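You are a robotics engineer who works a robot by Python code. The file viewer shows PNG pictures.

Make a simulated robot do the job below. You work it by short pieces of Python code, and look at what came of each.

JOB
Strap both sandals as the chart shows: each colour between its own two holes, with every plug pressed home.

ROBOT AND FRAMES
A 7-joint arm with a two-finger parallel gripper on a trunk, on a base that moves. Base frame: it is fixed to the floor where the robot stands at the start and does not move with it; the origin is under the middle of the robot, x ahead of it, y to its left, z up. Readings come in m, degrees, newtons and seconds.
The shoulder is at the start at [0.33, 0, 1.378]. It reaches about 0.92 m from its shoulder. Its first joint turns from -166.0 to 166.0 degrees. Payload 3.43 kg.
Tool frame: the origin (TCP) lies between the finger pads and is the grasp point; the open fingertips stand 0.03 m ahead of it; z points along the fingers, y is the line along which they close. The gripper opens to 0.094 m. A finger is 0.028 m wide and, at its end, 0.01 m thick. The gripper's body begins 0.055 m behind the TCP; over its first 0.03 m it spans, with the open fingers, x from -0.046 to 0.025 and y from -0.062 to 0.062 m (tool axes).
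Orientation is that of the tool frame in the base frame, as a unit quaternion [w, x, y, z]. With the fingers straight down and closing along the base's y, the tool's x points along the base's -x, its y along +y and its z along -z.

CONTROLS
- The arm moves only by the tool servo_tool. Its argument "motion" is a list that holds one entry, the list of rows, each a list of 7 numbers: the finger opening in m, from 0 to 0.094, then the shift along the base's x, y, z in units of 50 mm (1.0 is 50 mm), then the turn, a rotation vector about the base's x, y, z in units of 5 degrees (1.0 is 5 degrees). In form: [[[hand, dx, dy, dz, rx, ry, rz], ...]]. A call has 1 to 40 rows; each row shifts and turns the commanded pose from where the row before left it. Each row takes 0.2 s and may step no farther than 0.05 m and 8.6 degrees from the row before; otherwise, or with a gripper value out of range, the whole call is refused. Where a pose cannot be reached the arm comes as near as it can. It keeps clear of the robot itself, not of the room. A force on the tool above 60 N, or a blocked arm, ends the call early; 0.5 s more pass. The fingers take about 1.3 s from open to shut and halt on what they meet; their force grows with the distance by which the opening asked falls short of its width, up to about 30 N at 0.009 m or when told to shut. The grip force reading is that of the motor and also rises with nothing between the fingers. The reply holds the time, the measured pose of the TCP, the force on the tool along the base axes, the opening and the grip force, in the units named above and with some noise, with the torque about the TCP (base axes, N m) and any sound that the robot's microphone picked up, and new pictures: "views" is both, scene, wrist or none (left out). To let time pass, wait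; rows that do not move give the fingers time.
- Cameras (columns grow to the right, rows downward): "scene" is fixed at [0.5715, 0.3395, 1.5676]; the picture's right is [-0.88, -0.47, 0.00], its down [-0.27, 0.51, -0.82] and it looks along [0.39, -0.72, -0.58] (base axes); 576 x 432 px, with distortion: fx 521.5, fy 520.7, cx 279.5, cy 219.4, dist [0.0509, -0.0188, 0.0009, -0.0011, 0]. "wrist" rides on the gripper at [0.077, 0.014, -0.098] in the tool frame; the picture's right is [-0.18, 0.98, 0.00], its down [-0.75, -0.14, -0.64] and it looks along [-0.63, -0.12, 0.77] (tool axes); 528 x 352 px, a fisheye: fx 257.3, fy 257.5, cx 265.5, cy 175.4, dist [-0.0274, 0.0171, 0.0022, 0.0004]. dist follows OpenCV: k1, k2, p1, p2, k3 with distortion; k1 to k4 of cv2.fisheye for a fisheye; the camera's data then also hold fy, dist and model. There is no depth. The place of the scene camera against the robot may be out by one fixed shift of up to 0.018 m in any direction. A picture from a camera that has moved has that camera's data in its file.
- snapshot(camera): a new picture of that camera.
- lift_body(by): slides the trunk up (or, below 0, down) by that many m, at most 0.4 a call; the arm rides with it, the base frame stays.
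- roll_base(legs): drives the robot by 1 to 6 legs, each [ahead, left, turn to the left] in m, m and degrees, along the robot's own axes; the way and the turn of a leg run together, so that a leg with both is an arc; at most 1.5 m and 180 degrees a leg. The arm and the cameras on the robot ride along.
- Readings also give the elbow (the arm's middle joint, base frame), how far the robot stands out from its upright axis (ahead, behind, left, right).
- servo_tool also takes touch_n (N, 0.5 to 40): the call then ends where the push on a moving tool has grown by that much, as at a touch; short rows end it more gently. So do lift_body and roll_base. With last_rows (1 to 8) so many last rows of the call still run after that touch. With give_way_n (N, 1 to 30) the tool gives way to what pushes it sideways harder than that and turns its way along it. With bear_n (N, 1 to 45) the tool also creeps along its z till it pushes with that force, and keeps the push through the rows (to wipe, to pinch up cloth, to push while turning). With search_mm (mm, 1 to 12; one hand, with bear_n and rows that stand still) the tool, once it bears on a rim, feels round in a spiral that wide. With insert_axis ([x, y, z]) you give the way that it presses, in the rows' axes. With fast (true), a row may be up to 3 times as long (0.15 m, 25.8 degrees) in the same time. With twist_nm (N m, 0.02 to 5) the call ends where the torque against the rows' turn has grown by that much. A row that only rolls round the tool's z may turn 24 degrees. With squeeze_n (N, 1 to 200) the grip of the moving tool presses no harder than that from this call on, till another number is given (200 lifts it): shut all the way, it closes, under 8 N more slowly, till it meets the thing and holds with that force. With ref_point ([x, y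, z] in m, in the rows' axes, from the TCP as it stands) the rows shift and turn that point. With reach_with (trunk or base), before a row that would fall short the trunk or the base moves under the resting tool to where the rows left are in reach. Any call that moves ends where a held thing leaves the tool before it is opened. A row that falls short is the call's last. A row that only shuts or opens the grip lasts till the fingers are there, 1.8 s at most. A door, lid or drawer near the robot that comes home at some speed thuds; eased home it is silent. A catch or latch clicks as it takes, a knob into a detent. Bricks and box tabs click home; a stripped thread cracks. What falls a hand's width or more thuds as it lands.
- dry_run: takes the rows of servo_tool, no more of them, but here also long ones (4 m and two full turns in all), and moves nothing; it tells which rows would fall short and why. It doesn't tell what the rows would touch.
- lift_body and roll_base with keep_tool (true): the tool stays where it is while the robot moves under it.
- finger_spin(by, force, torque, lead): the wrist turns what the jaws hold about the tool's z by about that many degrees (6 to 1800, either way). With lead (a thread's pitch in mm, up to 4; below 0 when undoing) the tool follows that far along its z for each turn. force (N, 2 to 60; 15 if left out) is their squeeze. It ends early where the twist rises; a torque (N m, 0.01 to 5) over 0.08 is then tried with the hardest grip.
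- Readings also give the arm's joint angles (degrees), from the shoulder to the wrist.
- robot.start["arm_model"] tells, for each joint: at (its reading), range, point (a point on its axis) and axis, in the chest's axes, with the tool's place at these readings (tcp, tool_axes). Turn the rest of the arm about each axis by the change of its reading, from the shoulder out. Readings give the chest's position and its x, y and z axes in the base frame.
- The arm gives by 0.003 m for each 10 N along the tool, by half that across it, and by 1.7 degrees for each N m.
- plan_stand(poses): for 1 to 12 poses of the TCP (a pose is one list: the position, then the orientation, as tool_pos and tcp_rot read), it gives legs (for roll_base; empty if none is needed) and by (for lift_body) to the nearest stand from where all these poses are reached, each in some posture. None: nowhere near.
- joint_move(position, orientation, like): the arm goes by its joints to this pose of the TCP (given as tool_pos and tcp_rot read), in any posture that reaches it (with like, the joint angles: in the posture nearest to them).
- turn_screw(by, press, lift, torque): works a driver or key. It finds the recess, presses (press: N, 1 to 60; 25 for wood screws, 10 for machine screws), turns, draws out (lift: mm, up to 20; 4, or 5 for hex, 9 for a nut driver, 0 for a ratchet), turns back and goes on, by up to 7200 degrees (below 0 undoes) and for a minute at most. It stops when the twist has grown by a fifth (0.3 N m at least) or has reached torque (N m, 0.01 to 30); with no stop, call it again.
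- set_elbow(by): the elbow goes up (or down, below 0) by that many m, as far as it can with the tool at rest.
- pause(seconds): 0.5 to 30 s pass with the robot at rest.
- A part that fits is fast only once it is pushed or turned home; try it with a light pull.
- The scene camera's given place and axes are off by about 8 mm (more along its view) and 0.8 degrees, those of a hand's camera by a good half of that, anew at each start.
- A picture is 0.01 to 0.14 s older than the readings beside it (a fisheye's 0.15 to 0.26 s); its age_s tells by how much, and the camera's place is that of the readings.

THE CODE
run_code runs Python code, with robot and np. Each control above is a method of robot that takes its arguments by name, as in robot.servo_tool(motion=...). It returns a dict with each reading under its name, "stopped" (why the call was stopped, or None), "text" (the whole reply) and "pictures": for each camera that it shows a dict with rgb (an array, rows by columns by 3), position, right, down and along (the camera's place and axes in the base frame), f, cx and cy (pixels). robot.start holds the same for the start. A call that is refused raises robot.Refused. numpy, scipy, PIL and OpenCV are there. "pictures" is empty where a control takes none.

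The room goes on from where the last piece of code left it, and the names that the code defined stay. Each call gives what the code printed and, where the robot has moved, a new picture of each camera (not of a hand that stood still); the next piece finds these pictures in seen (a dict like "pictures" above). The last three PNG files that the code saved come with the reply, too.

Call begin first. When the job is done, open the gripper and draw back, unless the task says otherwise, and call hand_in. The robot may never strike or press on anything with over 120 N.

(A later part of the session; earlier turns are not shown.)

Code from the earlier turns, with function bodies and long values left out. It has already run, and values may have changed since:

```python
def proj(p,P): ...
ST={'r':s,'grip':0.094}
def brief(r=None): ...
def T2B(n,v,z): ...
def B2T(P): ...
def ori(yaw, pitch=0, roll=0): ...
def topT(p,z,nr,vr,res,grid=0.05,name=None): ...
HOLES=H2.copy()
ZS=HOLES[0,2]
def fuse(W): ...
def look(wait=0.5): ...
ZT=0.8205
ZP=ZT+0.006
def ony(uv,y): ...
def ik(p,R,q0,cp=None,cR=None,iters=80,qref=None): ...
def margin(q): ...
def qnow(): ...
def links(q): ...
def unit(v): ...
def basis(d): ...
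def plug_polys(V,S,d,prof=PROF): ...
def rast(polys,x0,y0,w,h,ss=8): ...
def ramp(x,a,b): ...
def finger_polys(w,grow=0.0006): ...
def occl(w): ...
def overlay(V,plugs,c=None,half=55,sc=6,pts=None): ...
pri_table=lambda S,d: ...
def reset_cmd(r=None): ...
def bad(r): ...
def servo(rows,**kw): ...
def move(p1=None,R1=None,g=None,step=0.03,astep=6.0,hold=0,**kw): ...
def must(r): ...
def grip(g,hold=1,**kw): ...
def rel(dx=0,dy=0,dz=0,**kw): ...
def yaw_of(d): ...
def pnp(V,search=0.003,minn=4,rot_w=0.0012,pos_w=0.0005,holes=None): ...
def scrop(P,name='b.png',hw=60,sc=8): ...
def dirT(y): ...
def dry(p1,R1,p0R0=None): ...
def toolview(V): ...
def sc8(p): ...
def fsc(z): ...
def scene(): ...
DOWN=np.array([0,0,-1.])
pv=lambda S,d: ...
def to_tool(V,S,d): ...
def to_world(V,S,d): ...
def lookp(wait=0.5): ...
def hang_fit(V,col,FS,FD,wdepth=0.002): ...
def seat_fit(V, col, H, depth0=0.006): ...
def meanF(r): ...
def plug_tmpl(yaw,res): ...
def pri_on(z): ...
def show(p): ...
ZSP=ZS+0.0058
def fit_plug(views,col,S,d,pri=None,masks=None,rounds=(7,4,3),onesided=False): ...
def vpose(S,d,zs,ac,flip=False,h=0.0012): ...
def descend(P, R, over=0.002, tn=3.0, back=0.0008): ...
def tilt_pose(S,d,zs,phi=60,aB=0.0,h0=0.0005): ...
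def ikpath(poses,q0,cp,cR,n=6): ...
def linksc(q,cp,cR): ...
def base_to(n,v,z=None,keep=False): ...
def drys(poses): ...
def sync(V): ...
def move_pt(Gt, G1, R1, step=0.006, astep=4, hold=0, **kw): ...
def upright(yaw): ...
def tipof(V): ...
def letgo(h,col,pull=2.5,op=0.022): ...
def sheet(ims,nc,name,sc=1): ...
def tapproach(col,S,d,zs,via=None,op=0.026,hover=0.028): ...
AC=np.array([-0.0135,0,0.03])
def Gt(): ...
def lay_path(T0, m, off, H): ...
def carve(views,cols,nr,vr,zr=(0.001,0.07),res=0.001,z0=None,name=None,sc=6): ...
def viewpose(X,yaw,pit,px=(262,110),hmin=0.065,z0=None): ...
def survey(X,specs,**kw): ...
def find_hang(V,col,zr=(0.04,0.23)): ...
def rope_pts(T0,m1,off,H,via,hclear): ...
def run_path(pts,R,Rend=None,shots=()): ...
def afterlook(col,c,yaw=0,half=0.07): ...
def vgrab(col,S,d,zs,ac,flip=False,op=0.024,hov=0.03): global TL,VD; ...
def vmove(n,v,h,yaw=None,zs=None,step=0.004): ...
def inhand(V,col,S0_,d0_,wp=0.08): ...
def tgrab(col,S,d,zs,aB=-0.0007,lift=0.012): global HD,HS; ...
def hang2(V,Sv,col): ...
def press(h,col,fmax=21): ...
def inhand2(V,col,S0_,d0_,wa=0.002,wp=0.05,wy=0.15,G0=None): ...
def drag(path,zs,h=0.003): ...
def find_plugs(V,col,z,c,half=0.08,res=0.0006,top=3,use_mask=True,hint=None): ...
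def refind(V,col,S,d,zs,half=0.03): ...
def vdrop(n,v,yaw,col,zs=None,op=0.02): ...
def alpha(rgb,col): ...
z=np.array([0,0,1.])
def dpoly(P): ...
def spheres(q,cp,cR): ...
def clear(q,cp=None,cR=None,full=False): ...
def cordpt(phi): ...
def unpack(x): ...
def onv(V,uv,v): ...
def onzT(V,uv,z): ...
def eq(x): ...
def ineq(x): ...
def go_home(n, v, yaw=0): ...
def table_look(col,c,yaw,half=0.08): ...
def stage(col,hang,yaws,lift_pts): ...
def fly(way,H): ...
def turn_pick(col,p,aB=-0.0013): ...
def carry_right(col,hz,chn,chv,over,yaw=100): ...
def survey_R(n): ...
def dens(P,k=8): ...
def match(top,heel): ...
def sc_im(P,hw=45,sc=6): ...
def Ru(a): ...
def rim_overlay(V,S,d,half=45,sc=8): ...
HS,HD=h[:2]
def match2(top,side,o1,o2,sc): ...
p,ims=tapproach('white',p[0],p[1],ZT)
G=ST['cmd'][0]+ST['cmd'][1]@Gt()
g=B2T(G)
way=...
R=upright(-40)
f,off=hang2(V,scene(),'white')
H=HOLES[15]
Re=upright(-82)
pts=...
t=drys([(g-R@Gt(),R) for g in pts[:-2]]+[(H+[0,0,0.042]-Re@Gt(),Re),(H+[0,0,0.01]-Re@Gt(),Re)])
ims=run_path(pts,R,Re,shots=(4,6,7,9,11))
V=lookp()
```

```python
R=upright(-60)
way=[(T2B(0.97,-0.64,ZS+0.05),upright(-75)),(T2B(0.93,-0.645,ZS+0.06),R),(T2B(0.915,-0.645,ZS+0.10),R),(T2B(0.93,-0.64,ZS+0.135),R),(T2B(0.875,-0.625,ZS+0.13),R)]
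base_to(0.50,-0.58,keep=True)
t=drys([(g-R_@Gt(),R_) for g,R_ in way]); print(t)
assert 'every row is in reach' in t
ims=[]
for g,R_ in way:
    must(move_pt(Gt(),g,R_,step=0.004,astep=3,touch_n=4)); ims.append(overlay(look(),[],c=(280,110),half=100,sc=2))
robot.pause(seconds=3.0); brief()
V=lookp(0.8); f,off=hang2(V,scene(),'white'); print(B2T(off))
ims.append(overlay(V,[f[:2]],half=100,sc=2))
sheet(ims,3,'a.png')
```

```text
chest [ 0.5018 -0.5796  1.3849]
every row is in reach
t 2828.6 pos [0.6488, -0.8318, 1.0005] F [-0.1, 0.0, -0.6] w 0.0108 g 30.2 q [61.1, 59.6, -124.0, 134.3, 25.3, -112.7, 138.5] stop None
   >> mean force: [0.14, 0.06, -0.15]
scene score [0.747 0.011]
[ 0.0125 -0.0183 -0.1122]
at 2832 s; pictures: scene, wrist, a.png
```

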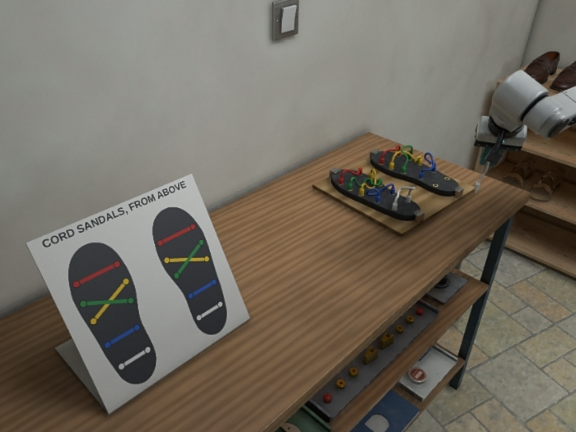

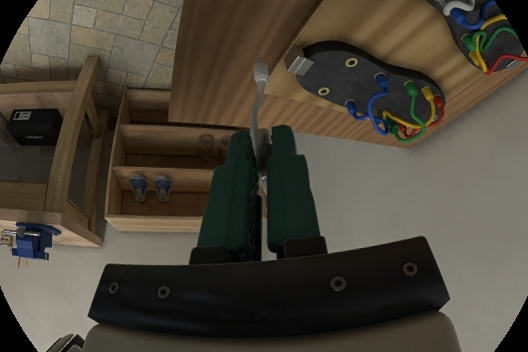

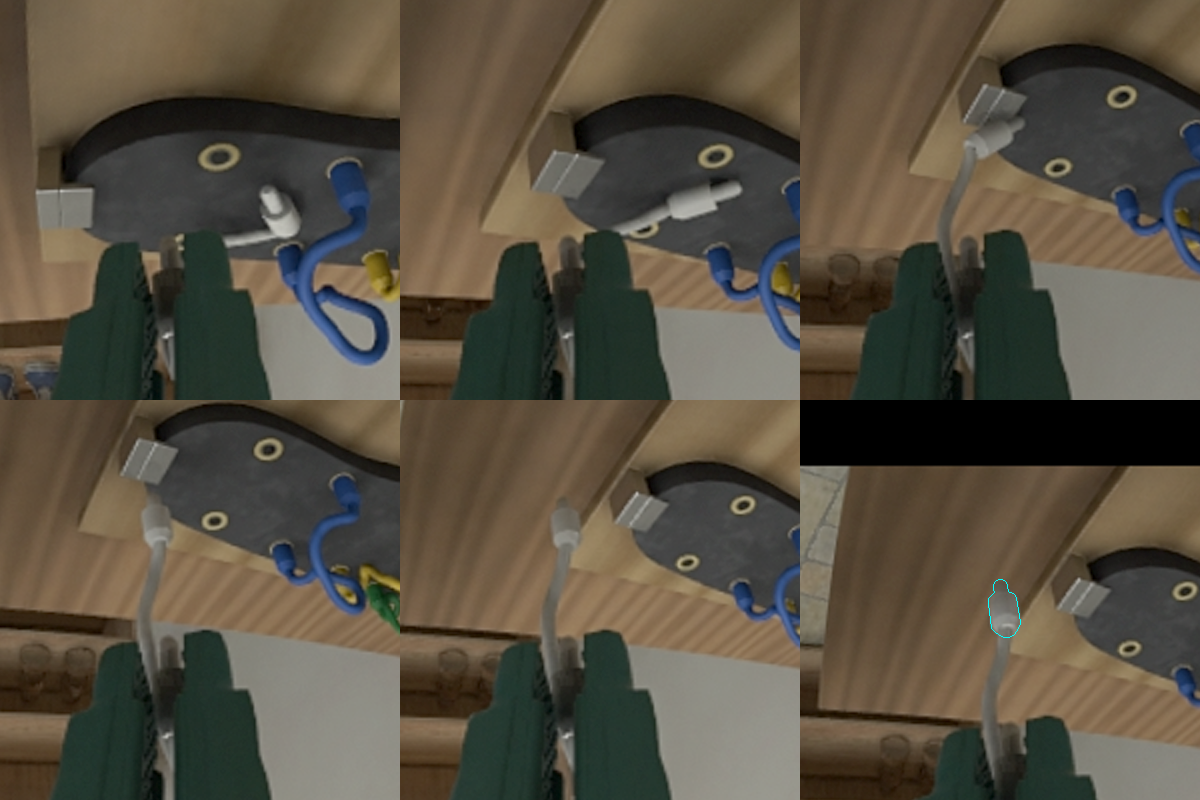

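```python
R=upright(-60); Re=upright(-82)
pts=rope_pts(T2B(0.870,-0.638,ZT),dirT(0),off,H,[T2B(0.95,-0.625,ZS+0.042)],0.040)
print([B2T(x-[0,0,ZS]).round(3).tolist() for x in pts])
t=drys([(g-R@Gt(),R) for g in pts[:-2]]+[(H+[0,0,0.042]-Re@Gt(),Re),(H+[0,0,0.01]-Re@Gt(),Re)]); print(t)
if 'every row is in reach' in t:
    ims=run_path(pts,R,Re,shots=(4,6,7,9)); brief()
    V=lookp(); ims.append(overlay(toolview(V),[(HS,HD)],half=40,sc=5))
    sheet(ims,3,'a.png'); scrop(H+T2B(-0.04,0,0.0),'b.png',50,8)
```

```text
[[0.851, -0.62, 0.1], [0.851, -0.62, 0.086], [0.859, -0.62, 0.079], [0.871, -0.62, 0.075], [0.883, -0.62, 0.066], [0.893, -0.62, 0.052], [0.909, -0.62, 0.038], [0.95, -0.625, 0.042], [0.99, -0.631, 0.04], [0.99, -0.631, 0.036]]
every row is in reach
t 2855.7 pos [0.7652, -0.8724, 0.9077] F [-0.2, 0.3, -1.2] w 0.0108 g 30.4 q [43.0, 53.0, -108.1, 94.7, 32.3, -102.3, 143.9] stop None
   >> mean force: [-0.12, 0.1, -0.02]
at 2856 s; pictures: scene, wrist, a.png, b.png
```

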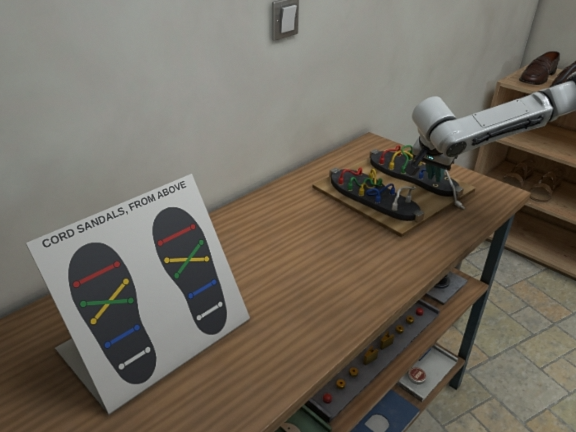

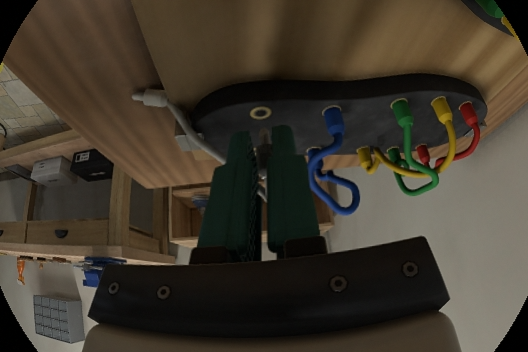

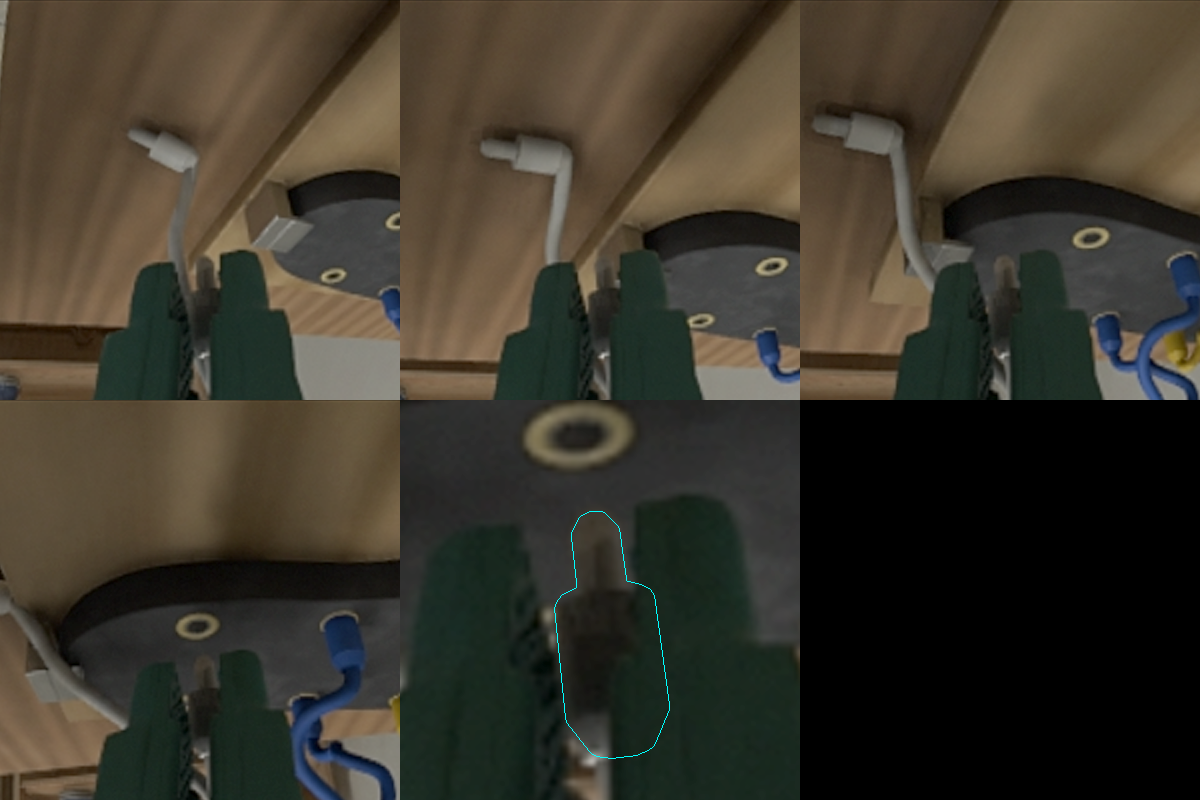

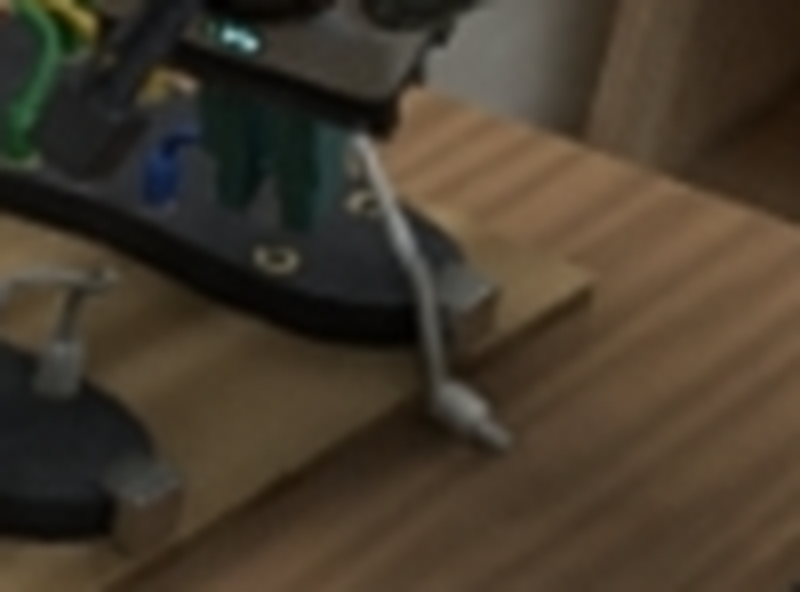

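```python
TV=toolview(V); row=proj(TV,np.array([HS+0.012*HD]))[0][1]; G0=Gt(); a_=np.array([0.5,0,0.866])
d_=unit([np.sin(np.radians(33.5)),HD[1],np.cos(np.radians(33.5))])
ts=np.linspace(-0.003,0.003,61); rows=[proj(TV,np.array([G0+t*a_+0.024*d_]))[0][1] for t in ts]; t=ts[np.argmin(np.abs(np.array(rows)-row))]
HS,HD=G0+t*a_+0.012*d_,d_; print(t,HS,HD)
im0=overlay(TV,[(HS,HD)],half=35,sc=6)
must(move_pt(Gt(),H+0.036*z,upright(-82),step=0.002,astep=2))
ok,ims=press(15,'white')
if ok:
    ims+=letgo(15,'white')
sheet([im0]+ims,4,'a.png'); scrop(H+T2B(-0.04,0,0.0),'b.png',50,8)
```

```text
-0.0007999999999999999 [-0.0034 -0.0003  0.0363] [ 0.5518 -0.0247  0.8336]
aligned [1.0019 0.1799 0.1373] rings 0 axis [ 0.0045  0.0016 -1.    ]
depth,Fz,Flat [(-0.7, -0.4, 0.1), (1.3, -0.3, 0.4), (2.0, 0.6, 0.4), (3.1, 1.4, 1.3), (3.7, 2.6, 0.8), (5.2, 4.3, 1.0), (6.8, 3.5, 1.1), (7.1, 4.9, 1.0), (7.1, 7.2, 1.5), (8.7, 9.6, 0.5), (9.1, 11.9, 0.8), (11.0, 10.3, 1.5), (11.0, 16.7, 3.1), (11.0, 19.1, 3.7), (10.8, 21.4, 2.5)] offset [  0.996   -0.956  -10.8396] w 0.0108 rim 0 ok True
pull -4.0 rise mm -0.12
seat gap mm 1.13 [0.38]
at 2898 s; pictures: scene, wrist, a.png, b.png
```

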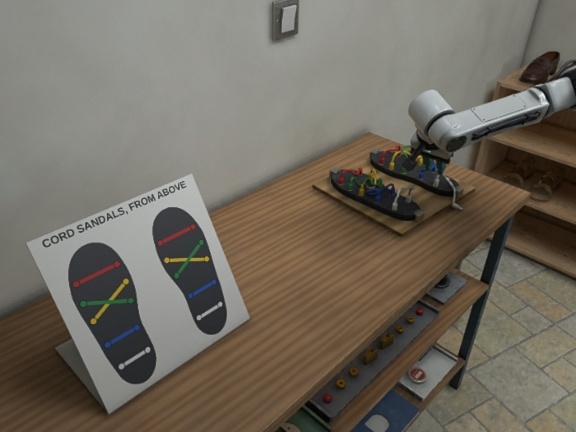

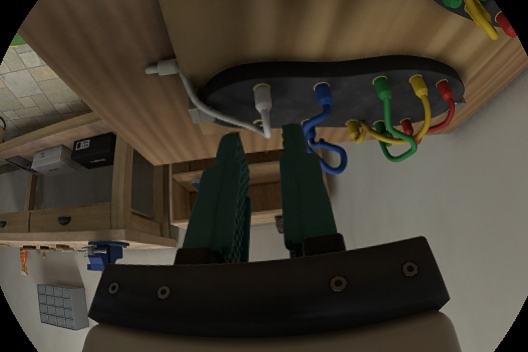

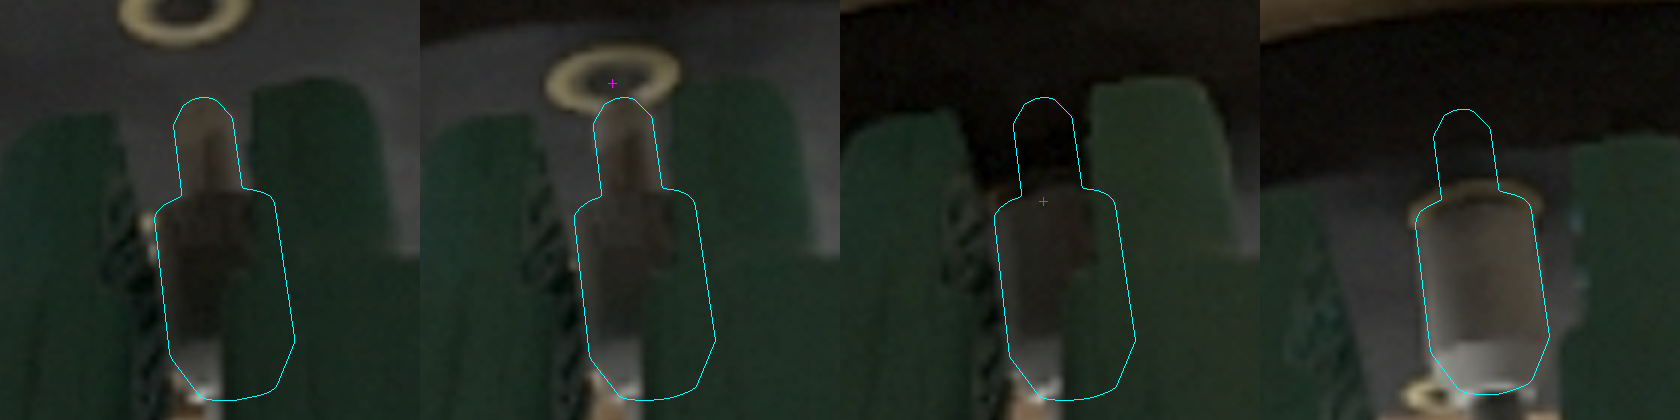

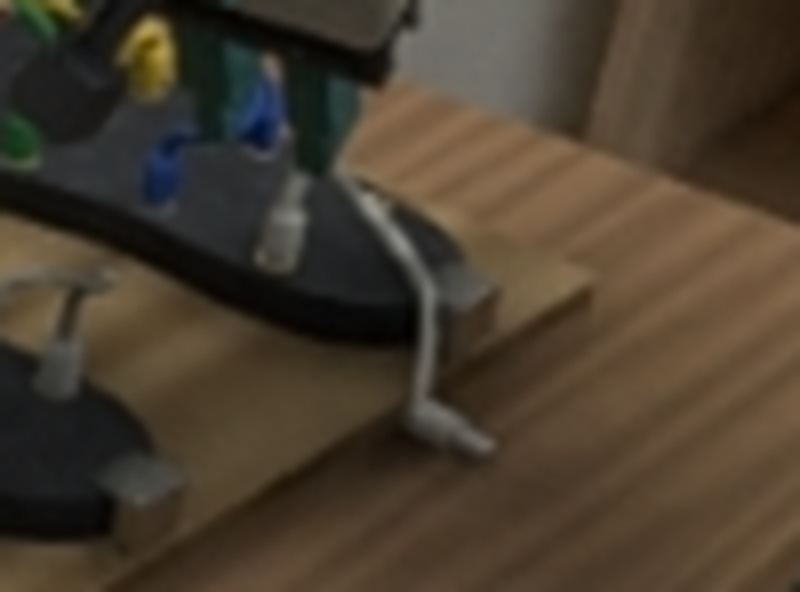

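```python
def repress(h,yaw,gap=0.001,fmax=24):
    global HS,HD
    HS,HD=np.array([-0.0022,0,0.0384]),np.array([0.5,0,0.866]); H=HOLES[h]; R=upright(yaw); P=H+gap*z-R@HS
    t=drys([(P-0.03*R[:,2]+0.01*z,R),(P,R),(P-0.004*z,R)]); assert 'every row is in reach' in t,t
    must(move(P-0.025*R[:,2]+0.006*z,R,g=0.022,step=0.006,touch_n=5)); must(move(P-0.008*R[:,2],R,step=0.003,touch_n=5))
    V0=lookp(1.0); im0=overlay(V0,[(H,DOWN)],half=35,sc=6)
    e=P-0.008*R[:,2]-V0['tool']; must(move(P+0.7*e,R,step=0.002,touch_n=5))
    r=grip(0.0); print('w',r['gripper_width'],meanF(r).round(1)); F=meanF(r); log=[]
    for k in range(16):
        lat=np.clip(F*[1,1,0]*0.00008,-0.0004,0.0004) if np.hypot(F[0],F[1])>1.0 else np.zeros(3)
        r=rel(lat[0],lat[1],-0.001,hold=3); F=meanF(r); V=lookp(0.5); log.append((round(float((H-tipof(V))[2]*1000),1),round(float(F[2]),1)))
        if F[2]>fmax or r['stopped']: break
    print(log,r['gripper_width']); im1=overlay(V,[to_world(V,HS,HD)],half=35,sc=6,pts=[H])
    return [im0,im1]
ims=repress(15,-82); ims+=letgo(15,'white')
sheet(ims,3,'a.png')
```

```text
w 0.0108 [-0.2  0.2 -0. ]
[(11.0, 3.5), (10.9, 6.2), (11.0, 8.7), (12.7, 8.8), (13.1, 9.1), (13.7, 8.8), (13.5, 12.5), (13.5, 12.5), (13.5, 15.1), (13.6, 17.6), (13.6, 17.6), (14.2, 20.2), (14.2, 22.5), (14.3, 26.6)] 0.0107
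pull -4.0 rise mm 2.07
seat gap mm 0.49 [0.39]
at 2944 s; pictures: scene, wrist, a.png
```

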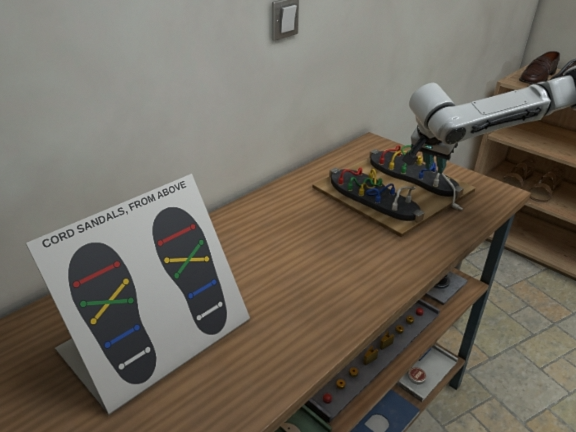

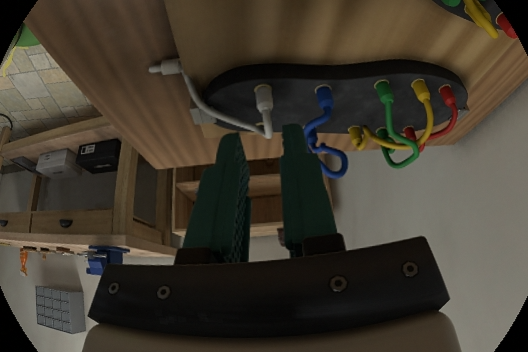

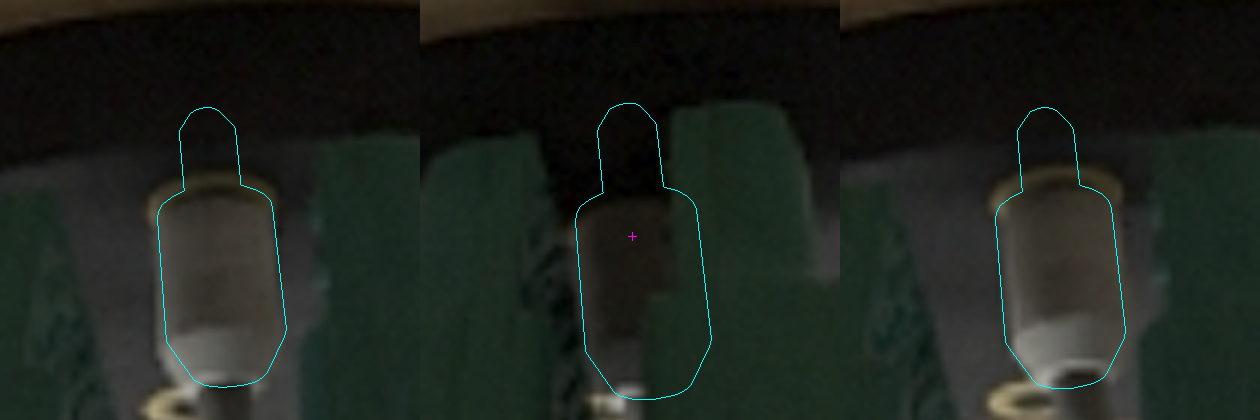

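```python
must(rel(dz=0.03,step=0.01))
c=T2B(0.905,-0.60,ZP)
P,R=viewpose(c,-15,0,px=(262,95),hmin=0.06); print(drys([(P,R)])); must(move(P,R,g=0.06)); V=lookp(0.8); L=[]
for q in find_plugs(V,'white',ZP,c,half=0.035,top=1):
    f=fit_plug([V],'white',q[0],q[1],pri_on(ZP),rounds=(4,3)); print(round(q[2],2),show(f)); L.append(f)
sheet([overlay(V,[L[0][:2]],half=60,sc=5),topT(V,ZP,(0.85,1.0),(-0.68,-0.53),0.15/600,0.02)],2,'a.png'); scrop(T2B(0.95,-0.63,ZS),'b.png',45,9)
```

```text
every row is in reach
0.77 ([0.9104, -0.6177, 0.8265], 173.5, 0.3, [0.83])
at 2949 s; pictures: scene, wrist, a.png, b.png
```

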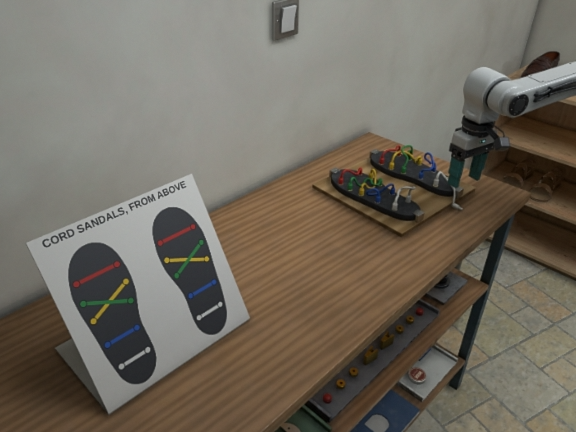

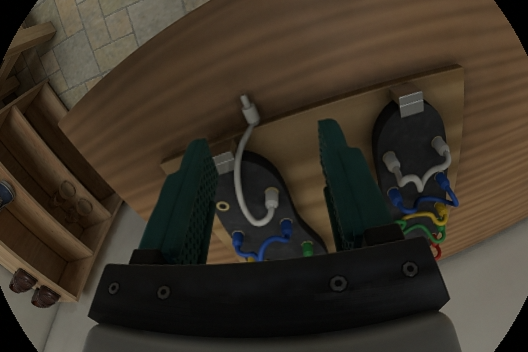

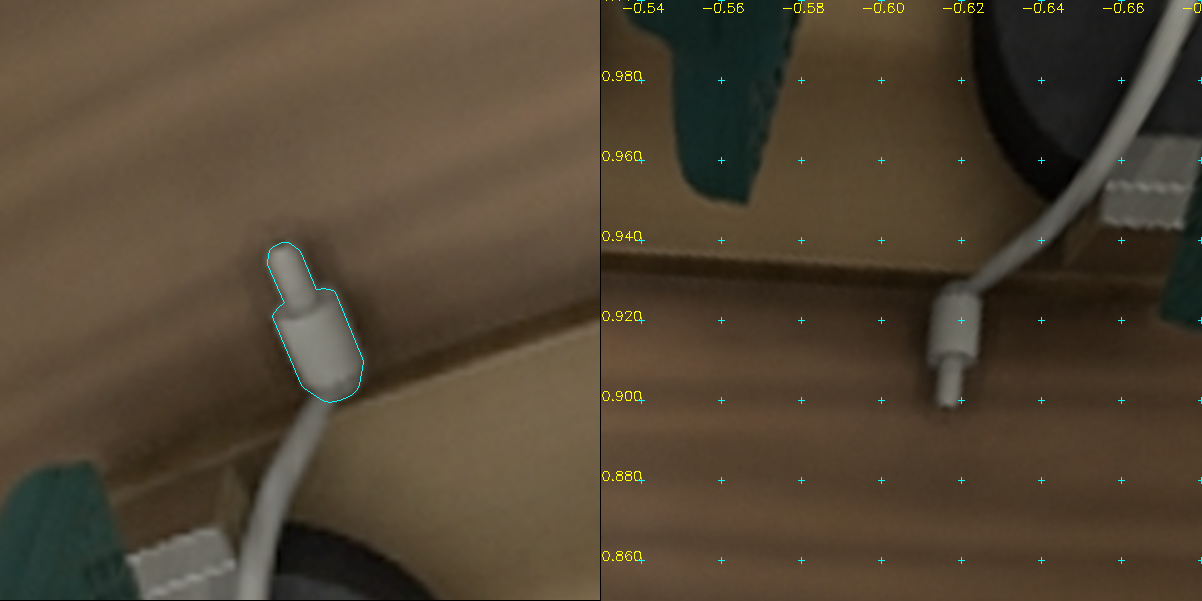

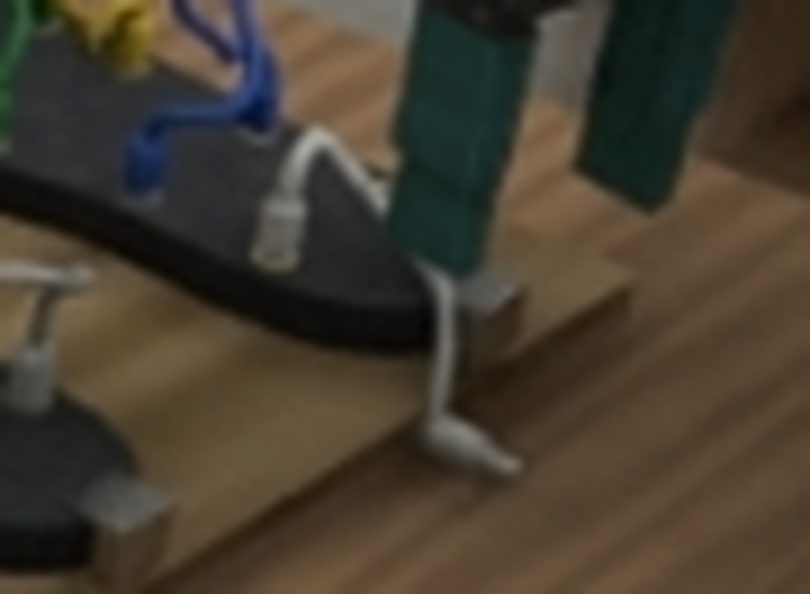

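```python
p=L[0]
ims=vgrab('white',p[0],p[1],ZT,-0.004,flip=True,op=0.022,hov=0.045)
vmove(0.922,-0.619,0.015,174,ZT); vmove(0.92,-0.625,0.02,174); vmove(0.925,-0.675,0.032,-160)
base_to(0.58,-0.57,keep=True)
im2=[]
for n,v,h,y in [(0.96,-0.725,0.03,-150),(0.96,-0.725,0.028,170),(0.962,-0.712,0.02,125),(0.968,-0.692,0.008,98)]:
    vmove(n,v,h,y); im2.append(sc_im(T2B(0.97,-0.67,ZS+0.01),40,5))
p,im3=vdrop(0.970,-0.677,95,'white',op=0.019)
sheet(ims+im3,3,'a.png'); im2.append(sc_im(T2B(0.97,-0.67,ZS+0.01),40,5)); sheet(im2,3,'b.png'); brief()
```

```text
above ([0.9116, -0.6176, 0.8264], 174.5, 0.1, [0.86])
width 0.0106 touch None
chest [ 0.5792 -0.5705  1.3842]
laid ([0.9673, -0.6617, 0.8586], 90.7, 0.2, [0.84])
t 2984.8 pos [0.7352, -0.9085, 0.9215] F [-0.2, -0.2, 0.3] w 0.0186 g 0.0 q [76.6, 50.6, -111.0, 116.9, 46.4, -92.5, 131.9] stop None
   >> mean force: [0.21, 0.16, -0.24]
at 2985 s; pictures: scene, wrist, a.png, t.png, b.png
```

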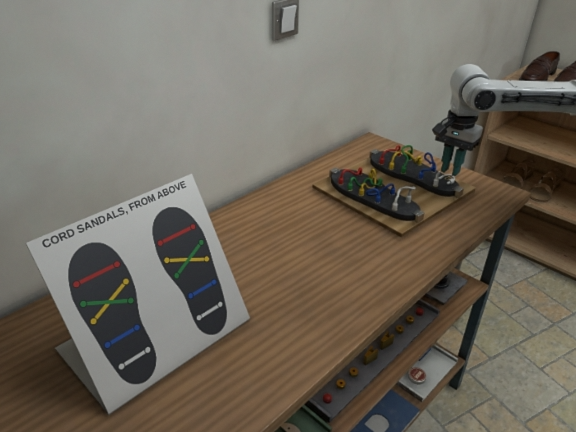

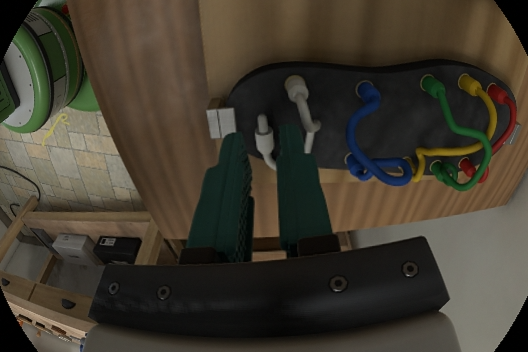

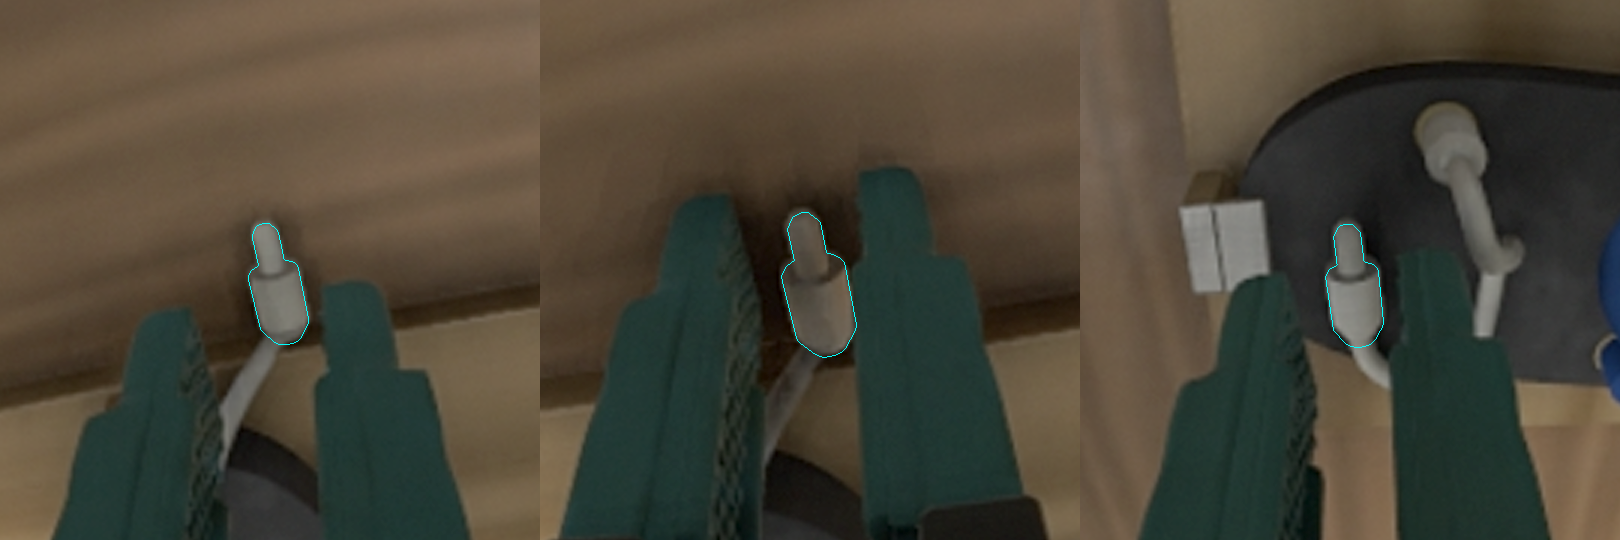

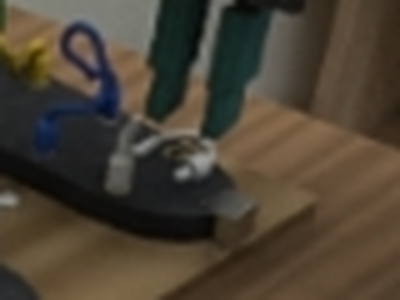

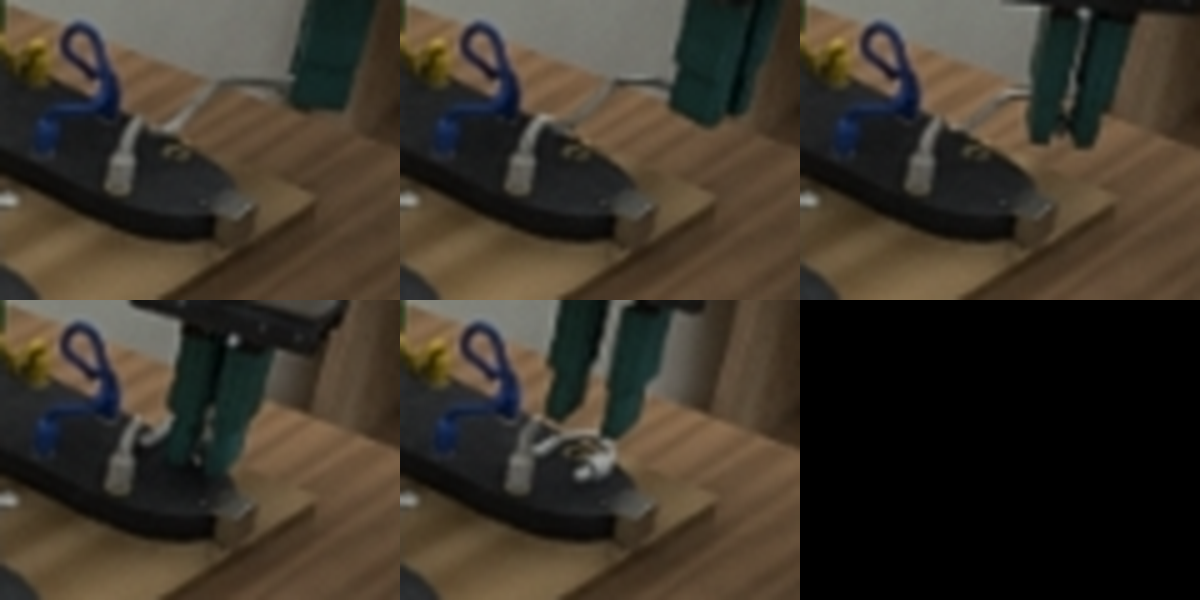

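```python
must(rel(dz=0.03,step=0.01)); grip(0.07); Vt=lookp(0.8)
X=T2B(0.98,-0.675,ZS+0.01)
P,R=viewpose(X,-10,15,px=(262,115),hmin=0.06); print(drys([(P,R)]))
must(move(P,R,g=0.07)); Vh=lookp(0.8)
ca=proj(Vt,np.array([X]))[0].round(); cb=proj(Vh,np.array([X]))[0].round(); print(ca,cb)
a=overlay(Vt,[],c=ca,half=60,sc=7); b=overlay(Vh,[],c=cb,half=60,sc=7)
sheet([a,b],2,'a.png')
```

```text
every row is in reach
[282. 128.] [260. 114.]
at 2992 s; pictures: scene, wrist, a.png
```

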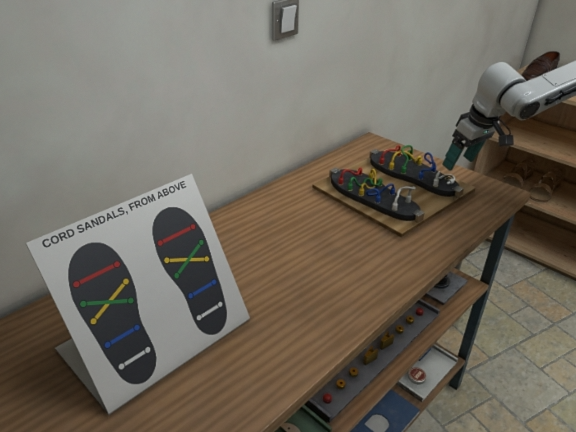

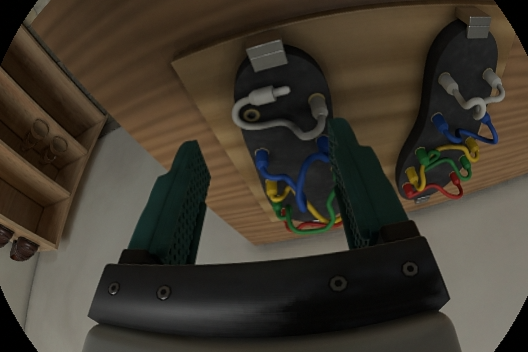

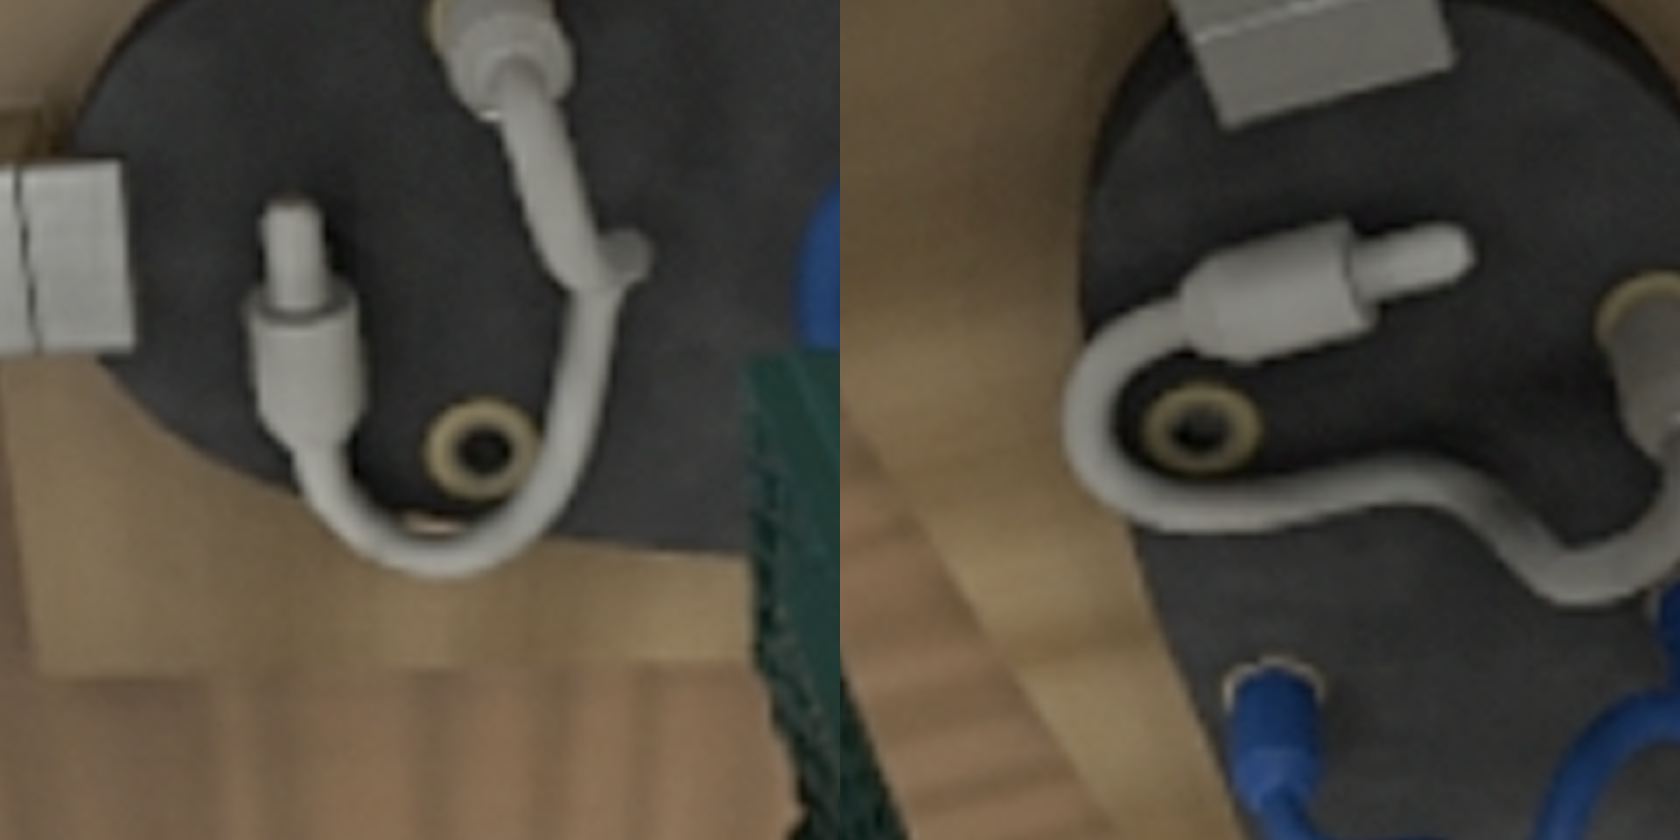

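```python
t1=[(318,460),(345,510),(390,548),(440,555),(500,535),(555,470),(585,370),(600,290),(625,255)]
s1=[(1180,320),(1120,345),(1092,400),(1105,465),(1160,503),(1240,505),(1330,487),(1410,480)]
W=match2(t1,s1,ca-60,cb-60,7); print(W.round(4))
q=fit_plug([Vt,Vh],'white',p[0],p[1],lambda S,d:[((S-0.007*d)[2]-ZSP)/0.0005],rounds=(4,3)); print(show(q))
print('underside at cord',[(round(float(w[0]-0.9673)*1000,1),round(float((-0.6617-0.0125-w[1])*np.tan(np.radians(30))-w[2]-0.0027)*1000,1)) for w in W])
sheet([overlay(Vt,[q[:2]],half=40,sc=7),overlay(Vh,[q[:2]],half=40,sc=7)],2,'a.png')
```

```text
[[ 0.9673 -0.6803  0.0066  0.0011]
 [ 0.9691 -0.6874  0.004   0.    ]
 [ 0.9733 -0.6925  0.0063  0.0001]
 [ 0.9804 -0.694   0.0093  0.0001]
 [ 0.9794 -0.6869  0.0196  0.    ]
 [ 0.9727 -0.6753  0.0311  0.0001]
 [ 0.9693 -0.6651  0.036   0.0001]
 [ 1.0008 -0.6642  0.0038  0.0001]]
([0.967, -0.661, 0.8596], 90.3, 5.2, [0.84, 0.9])
underside at cord [(-0.0, -5.8), (1.8, 0.9), (6.0, 1.5), (13.1, -0.6), (12.1, -15.0), (5.4, -33.1), (2.0, -43.9), (33.5, -12.2)]
at 2992 s; pictures: a.png
```

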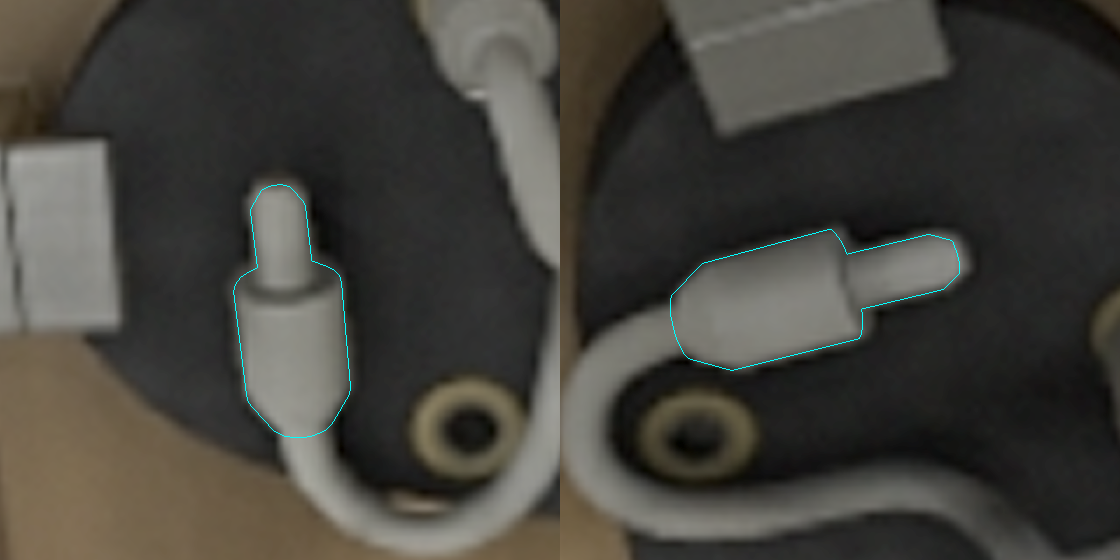

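```python
S=q[0].copy(); S[2]=ZSP; d=unit(q[1]*[1,1,0])
must(move(T2B(0.98,-0.68,0.97),ori(-50,-10),g=0.019))
p,ims=tapproach('white',S,d,ZS,via=(T2B(0.97,-0.69,0.96),ori(-85,-35)),op=0.019)
if np.linalg.norm(p[0]-S)<0.002: S=(S+p[0])/2
P,R=tilt_pose(S,d,ZS,60,-0.0005)
dz=descend(P,R,over=0.002,tn=2.5,back=0.0005); print('touch',dz)
V=lookp(0.8); print('hA',((V['tool']+V['toolR']@AC)[2]-ZS)*1000)
q=fit_plug([V],'white',S,d,lambda S,d:[((S-0.014*d)[2]-ZSP)/0.0003,d[2]/0.06]); print(show(q))
ims+=[overlay(V,[(S,d)],half=45,sc=6),overlay(V,[q[:2]],half=45,sc=6)]
sheet(ims,3,'a.png'); scrop(T2B(0.97,-0.67,ZS+0.01),'b.png',35,11)
```

```text
[[0.636, -0.851, 1.145], [0.966, -0.839, 1.113], [0.968, -0.872, 1.057]]
t 2999.7 pos [0.7228, -0.9449, 0.9084] F [-0.8, 0.3, -0.8] w 0.0191 g 0.1 q [83.0, 47.8, -93.8, 83.3, 108.7, -82.6, 85.6] stop None
   >> joints allow a turn about the tool's z of: [110.0, -260.0]
([0.9661, -0.6581, 0.8586], 87.4, 0.0, [0.81]) 0
touch -0.0012319368544202458
hA -0.27902997225803805
([0.9659, -0.6538, 0.853], 92.5, -22.5, [0.77])
at 3006 s; pictures: scene, wrist, a.png, b.png
```

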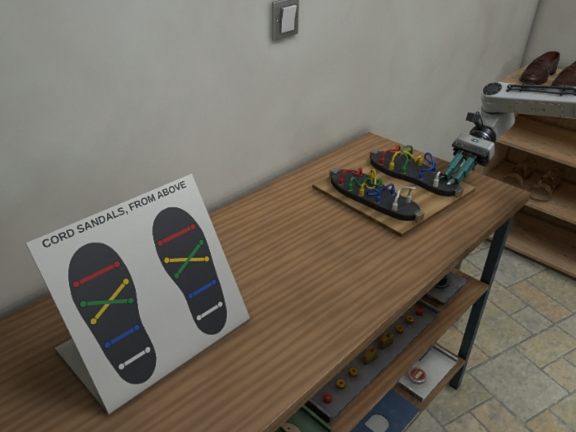

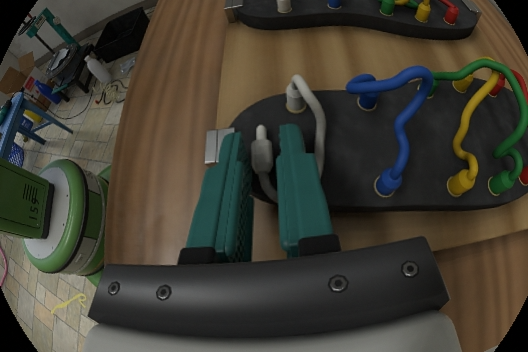

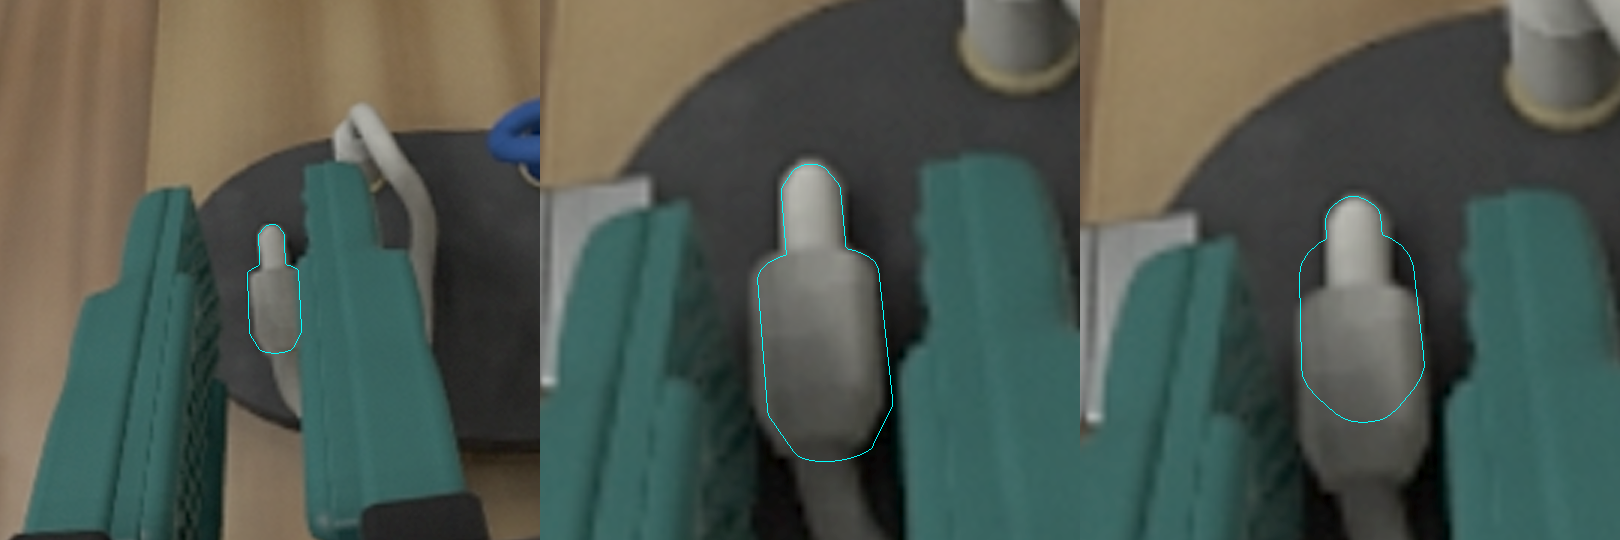

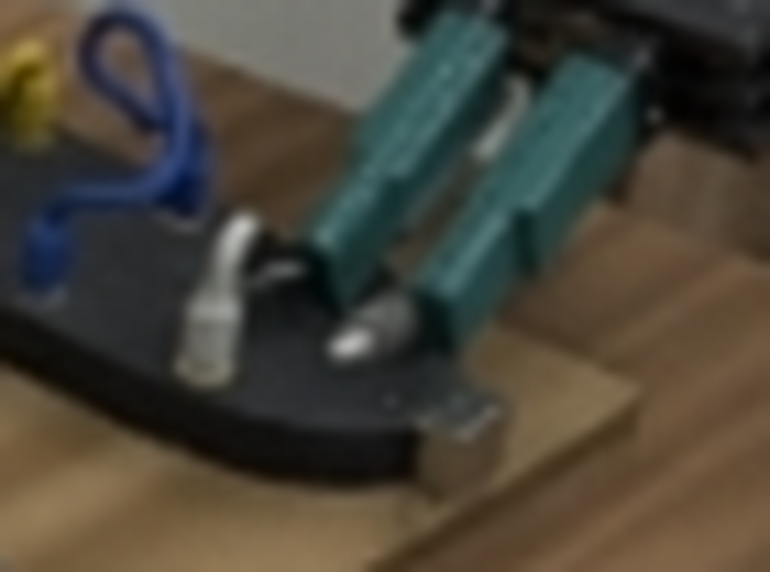

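```python
rel(*(0.0005*d+[0,0,0.0002]),step=0.002); V=lookp(0.6)
r=grip(0.0); print('width',r['gripper_width'],r['wrist_force'])
dn=unit(d+[0,0,np.tan(np.radians(3))]); S1=S+0.0004*d+[0,0,0.0006]
S0_,d0_=to_tool(V,S1,dn); S0_[1]=0; d0_=unit([d0_[0],0,d0_[2]]); print(S0_,d0_)
must(rel(dz=0.012,step=0.004)); V2=lookp(); h=inhand(V2,'white',S0_,d0_,0.02); print(h,np.degrees(np.arctan2(h[1][0],h[1][2])))
sheet([overlay(toolview(V2),[(S0_,d0_)],half=40,sc=8),overlay(toolview(V2),[h[:2]],half=40,sc=8)],2,'a.png')
```

```text
width 0.0106 [-0.4, 0.0, 0.5]
[-0.001   0.      0.0382] [0.5448 0.     0.8385]
(array([-0.0009, -0.0002,  0.0388]), array([ 0.5332, -0.024 ,  0.8456]), [0.56]) 32.235449374052514
at 3009 s; pictures: scene, wrist, a.png
```

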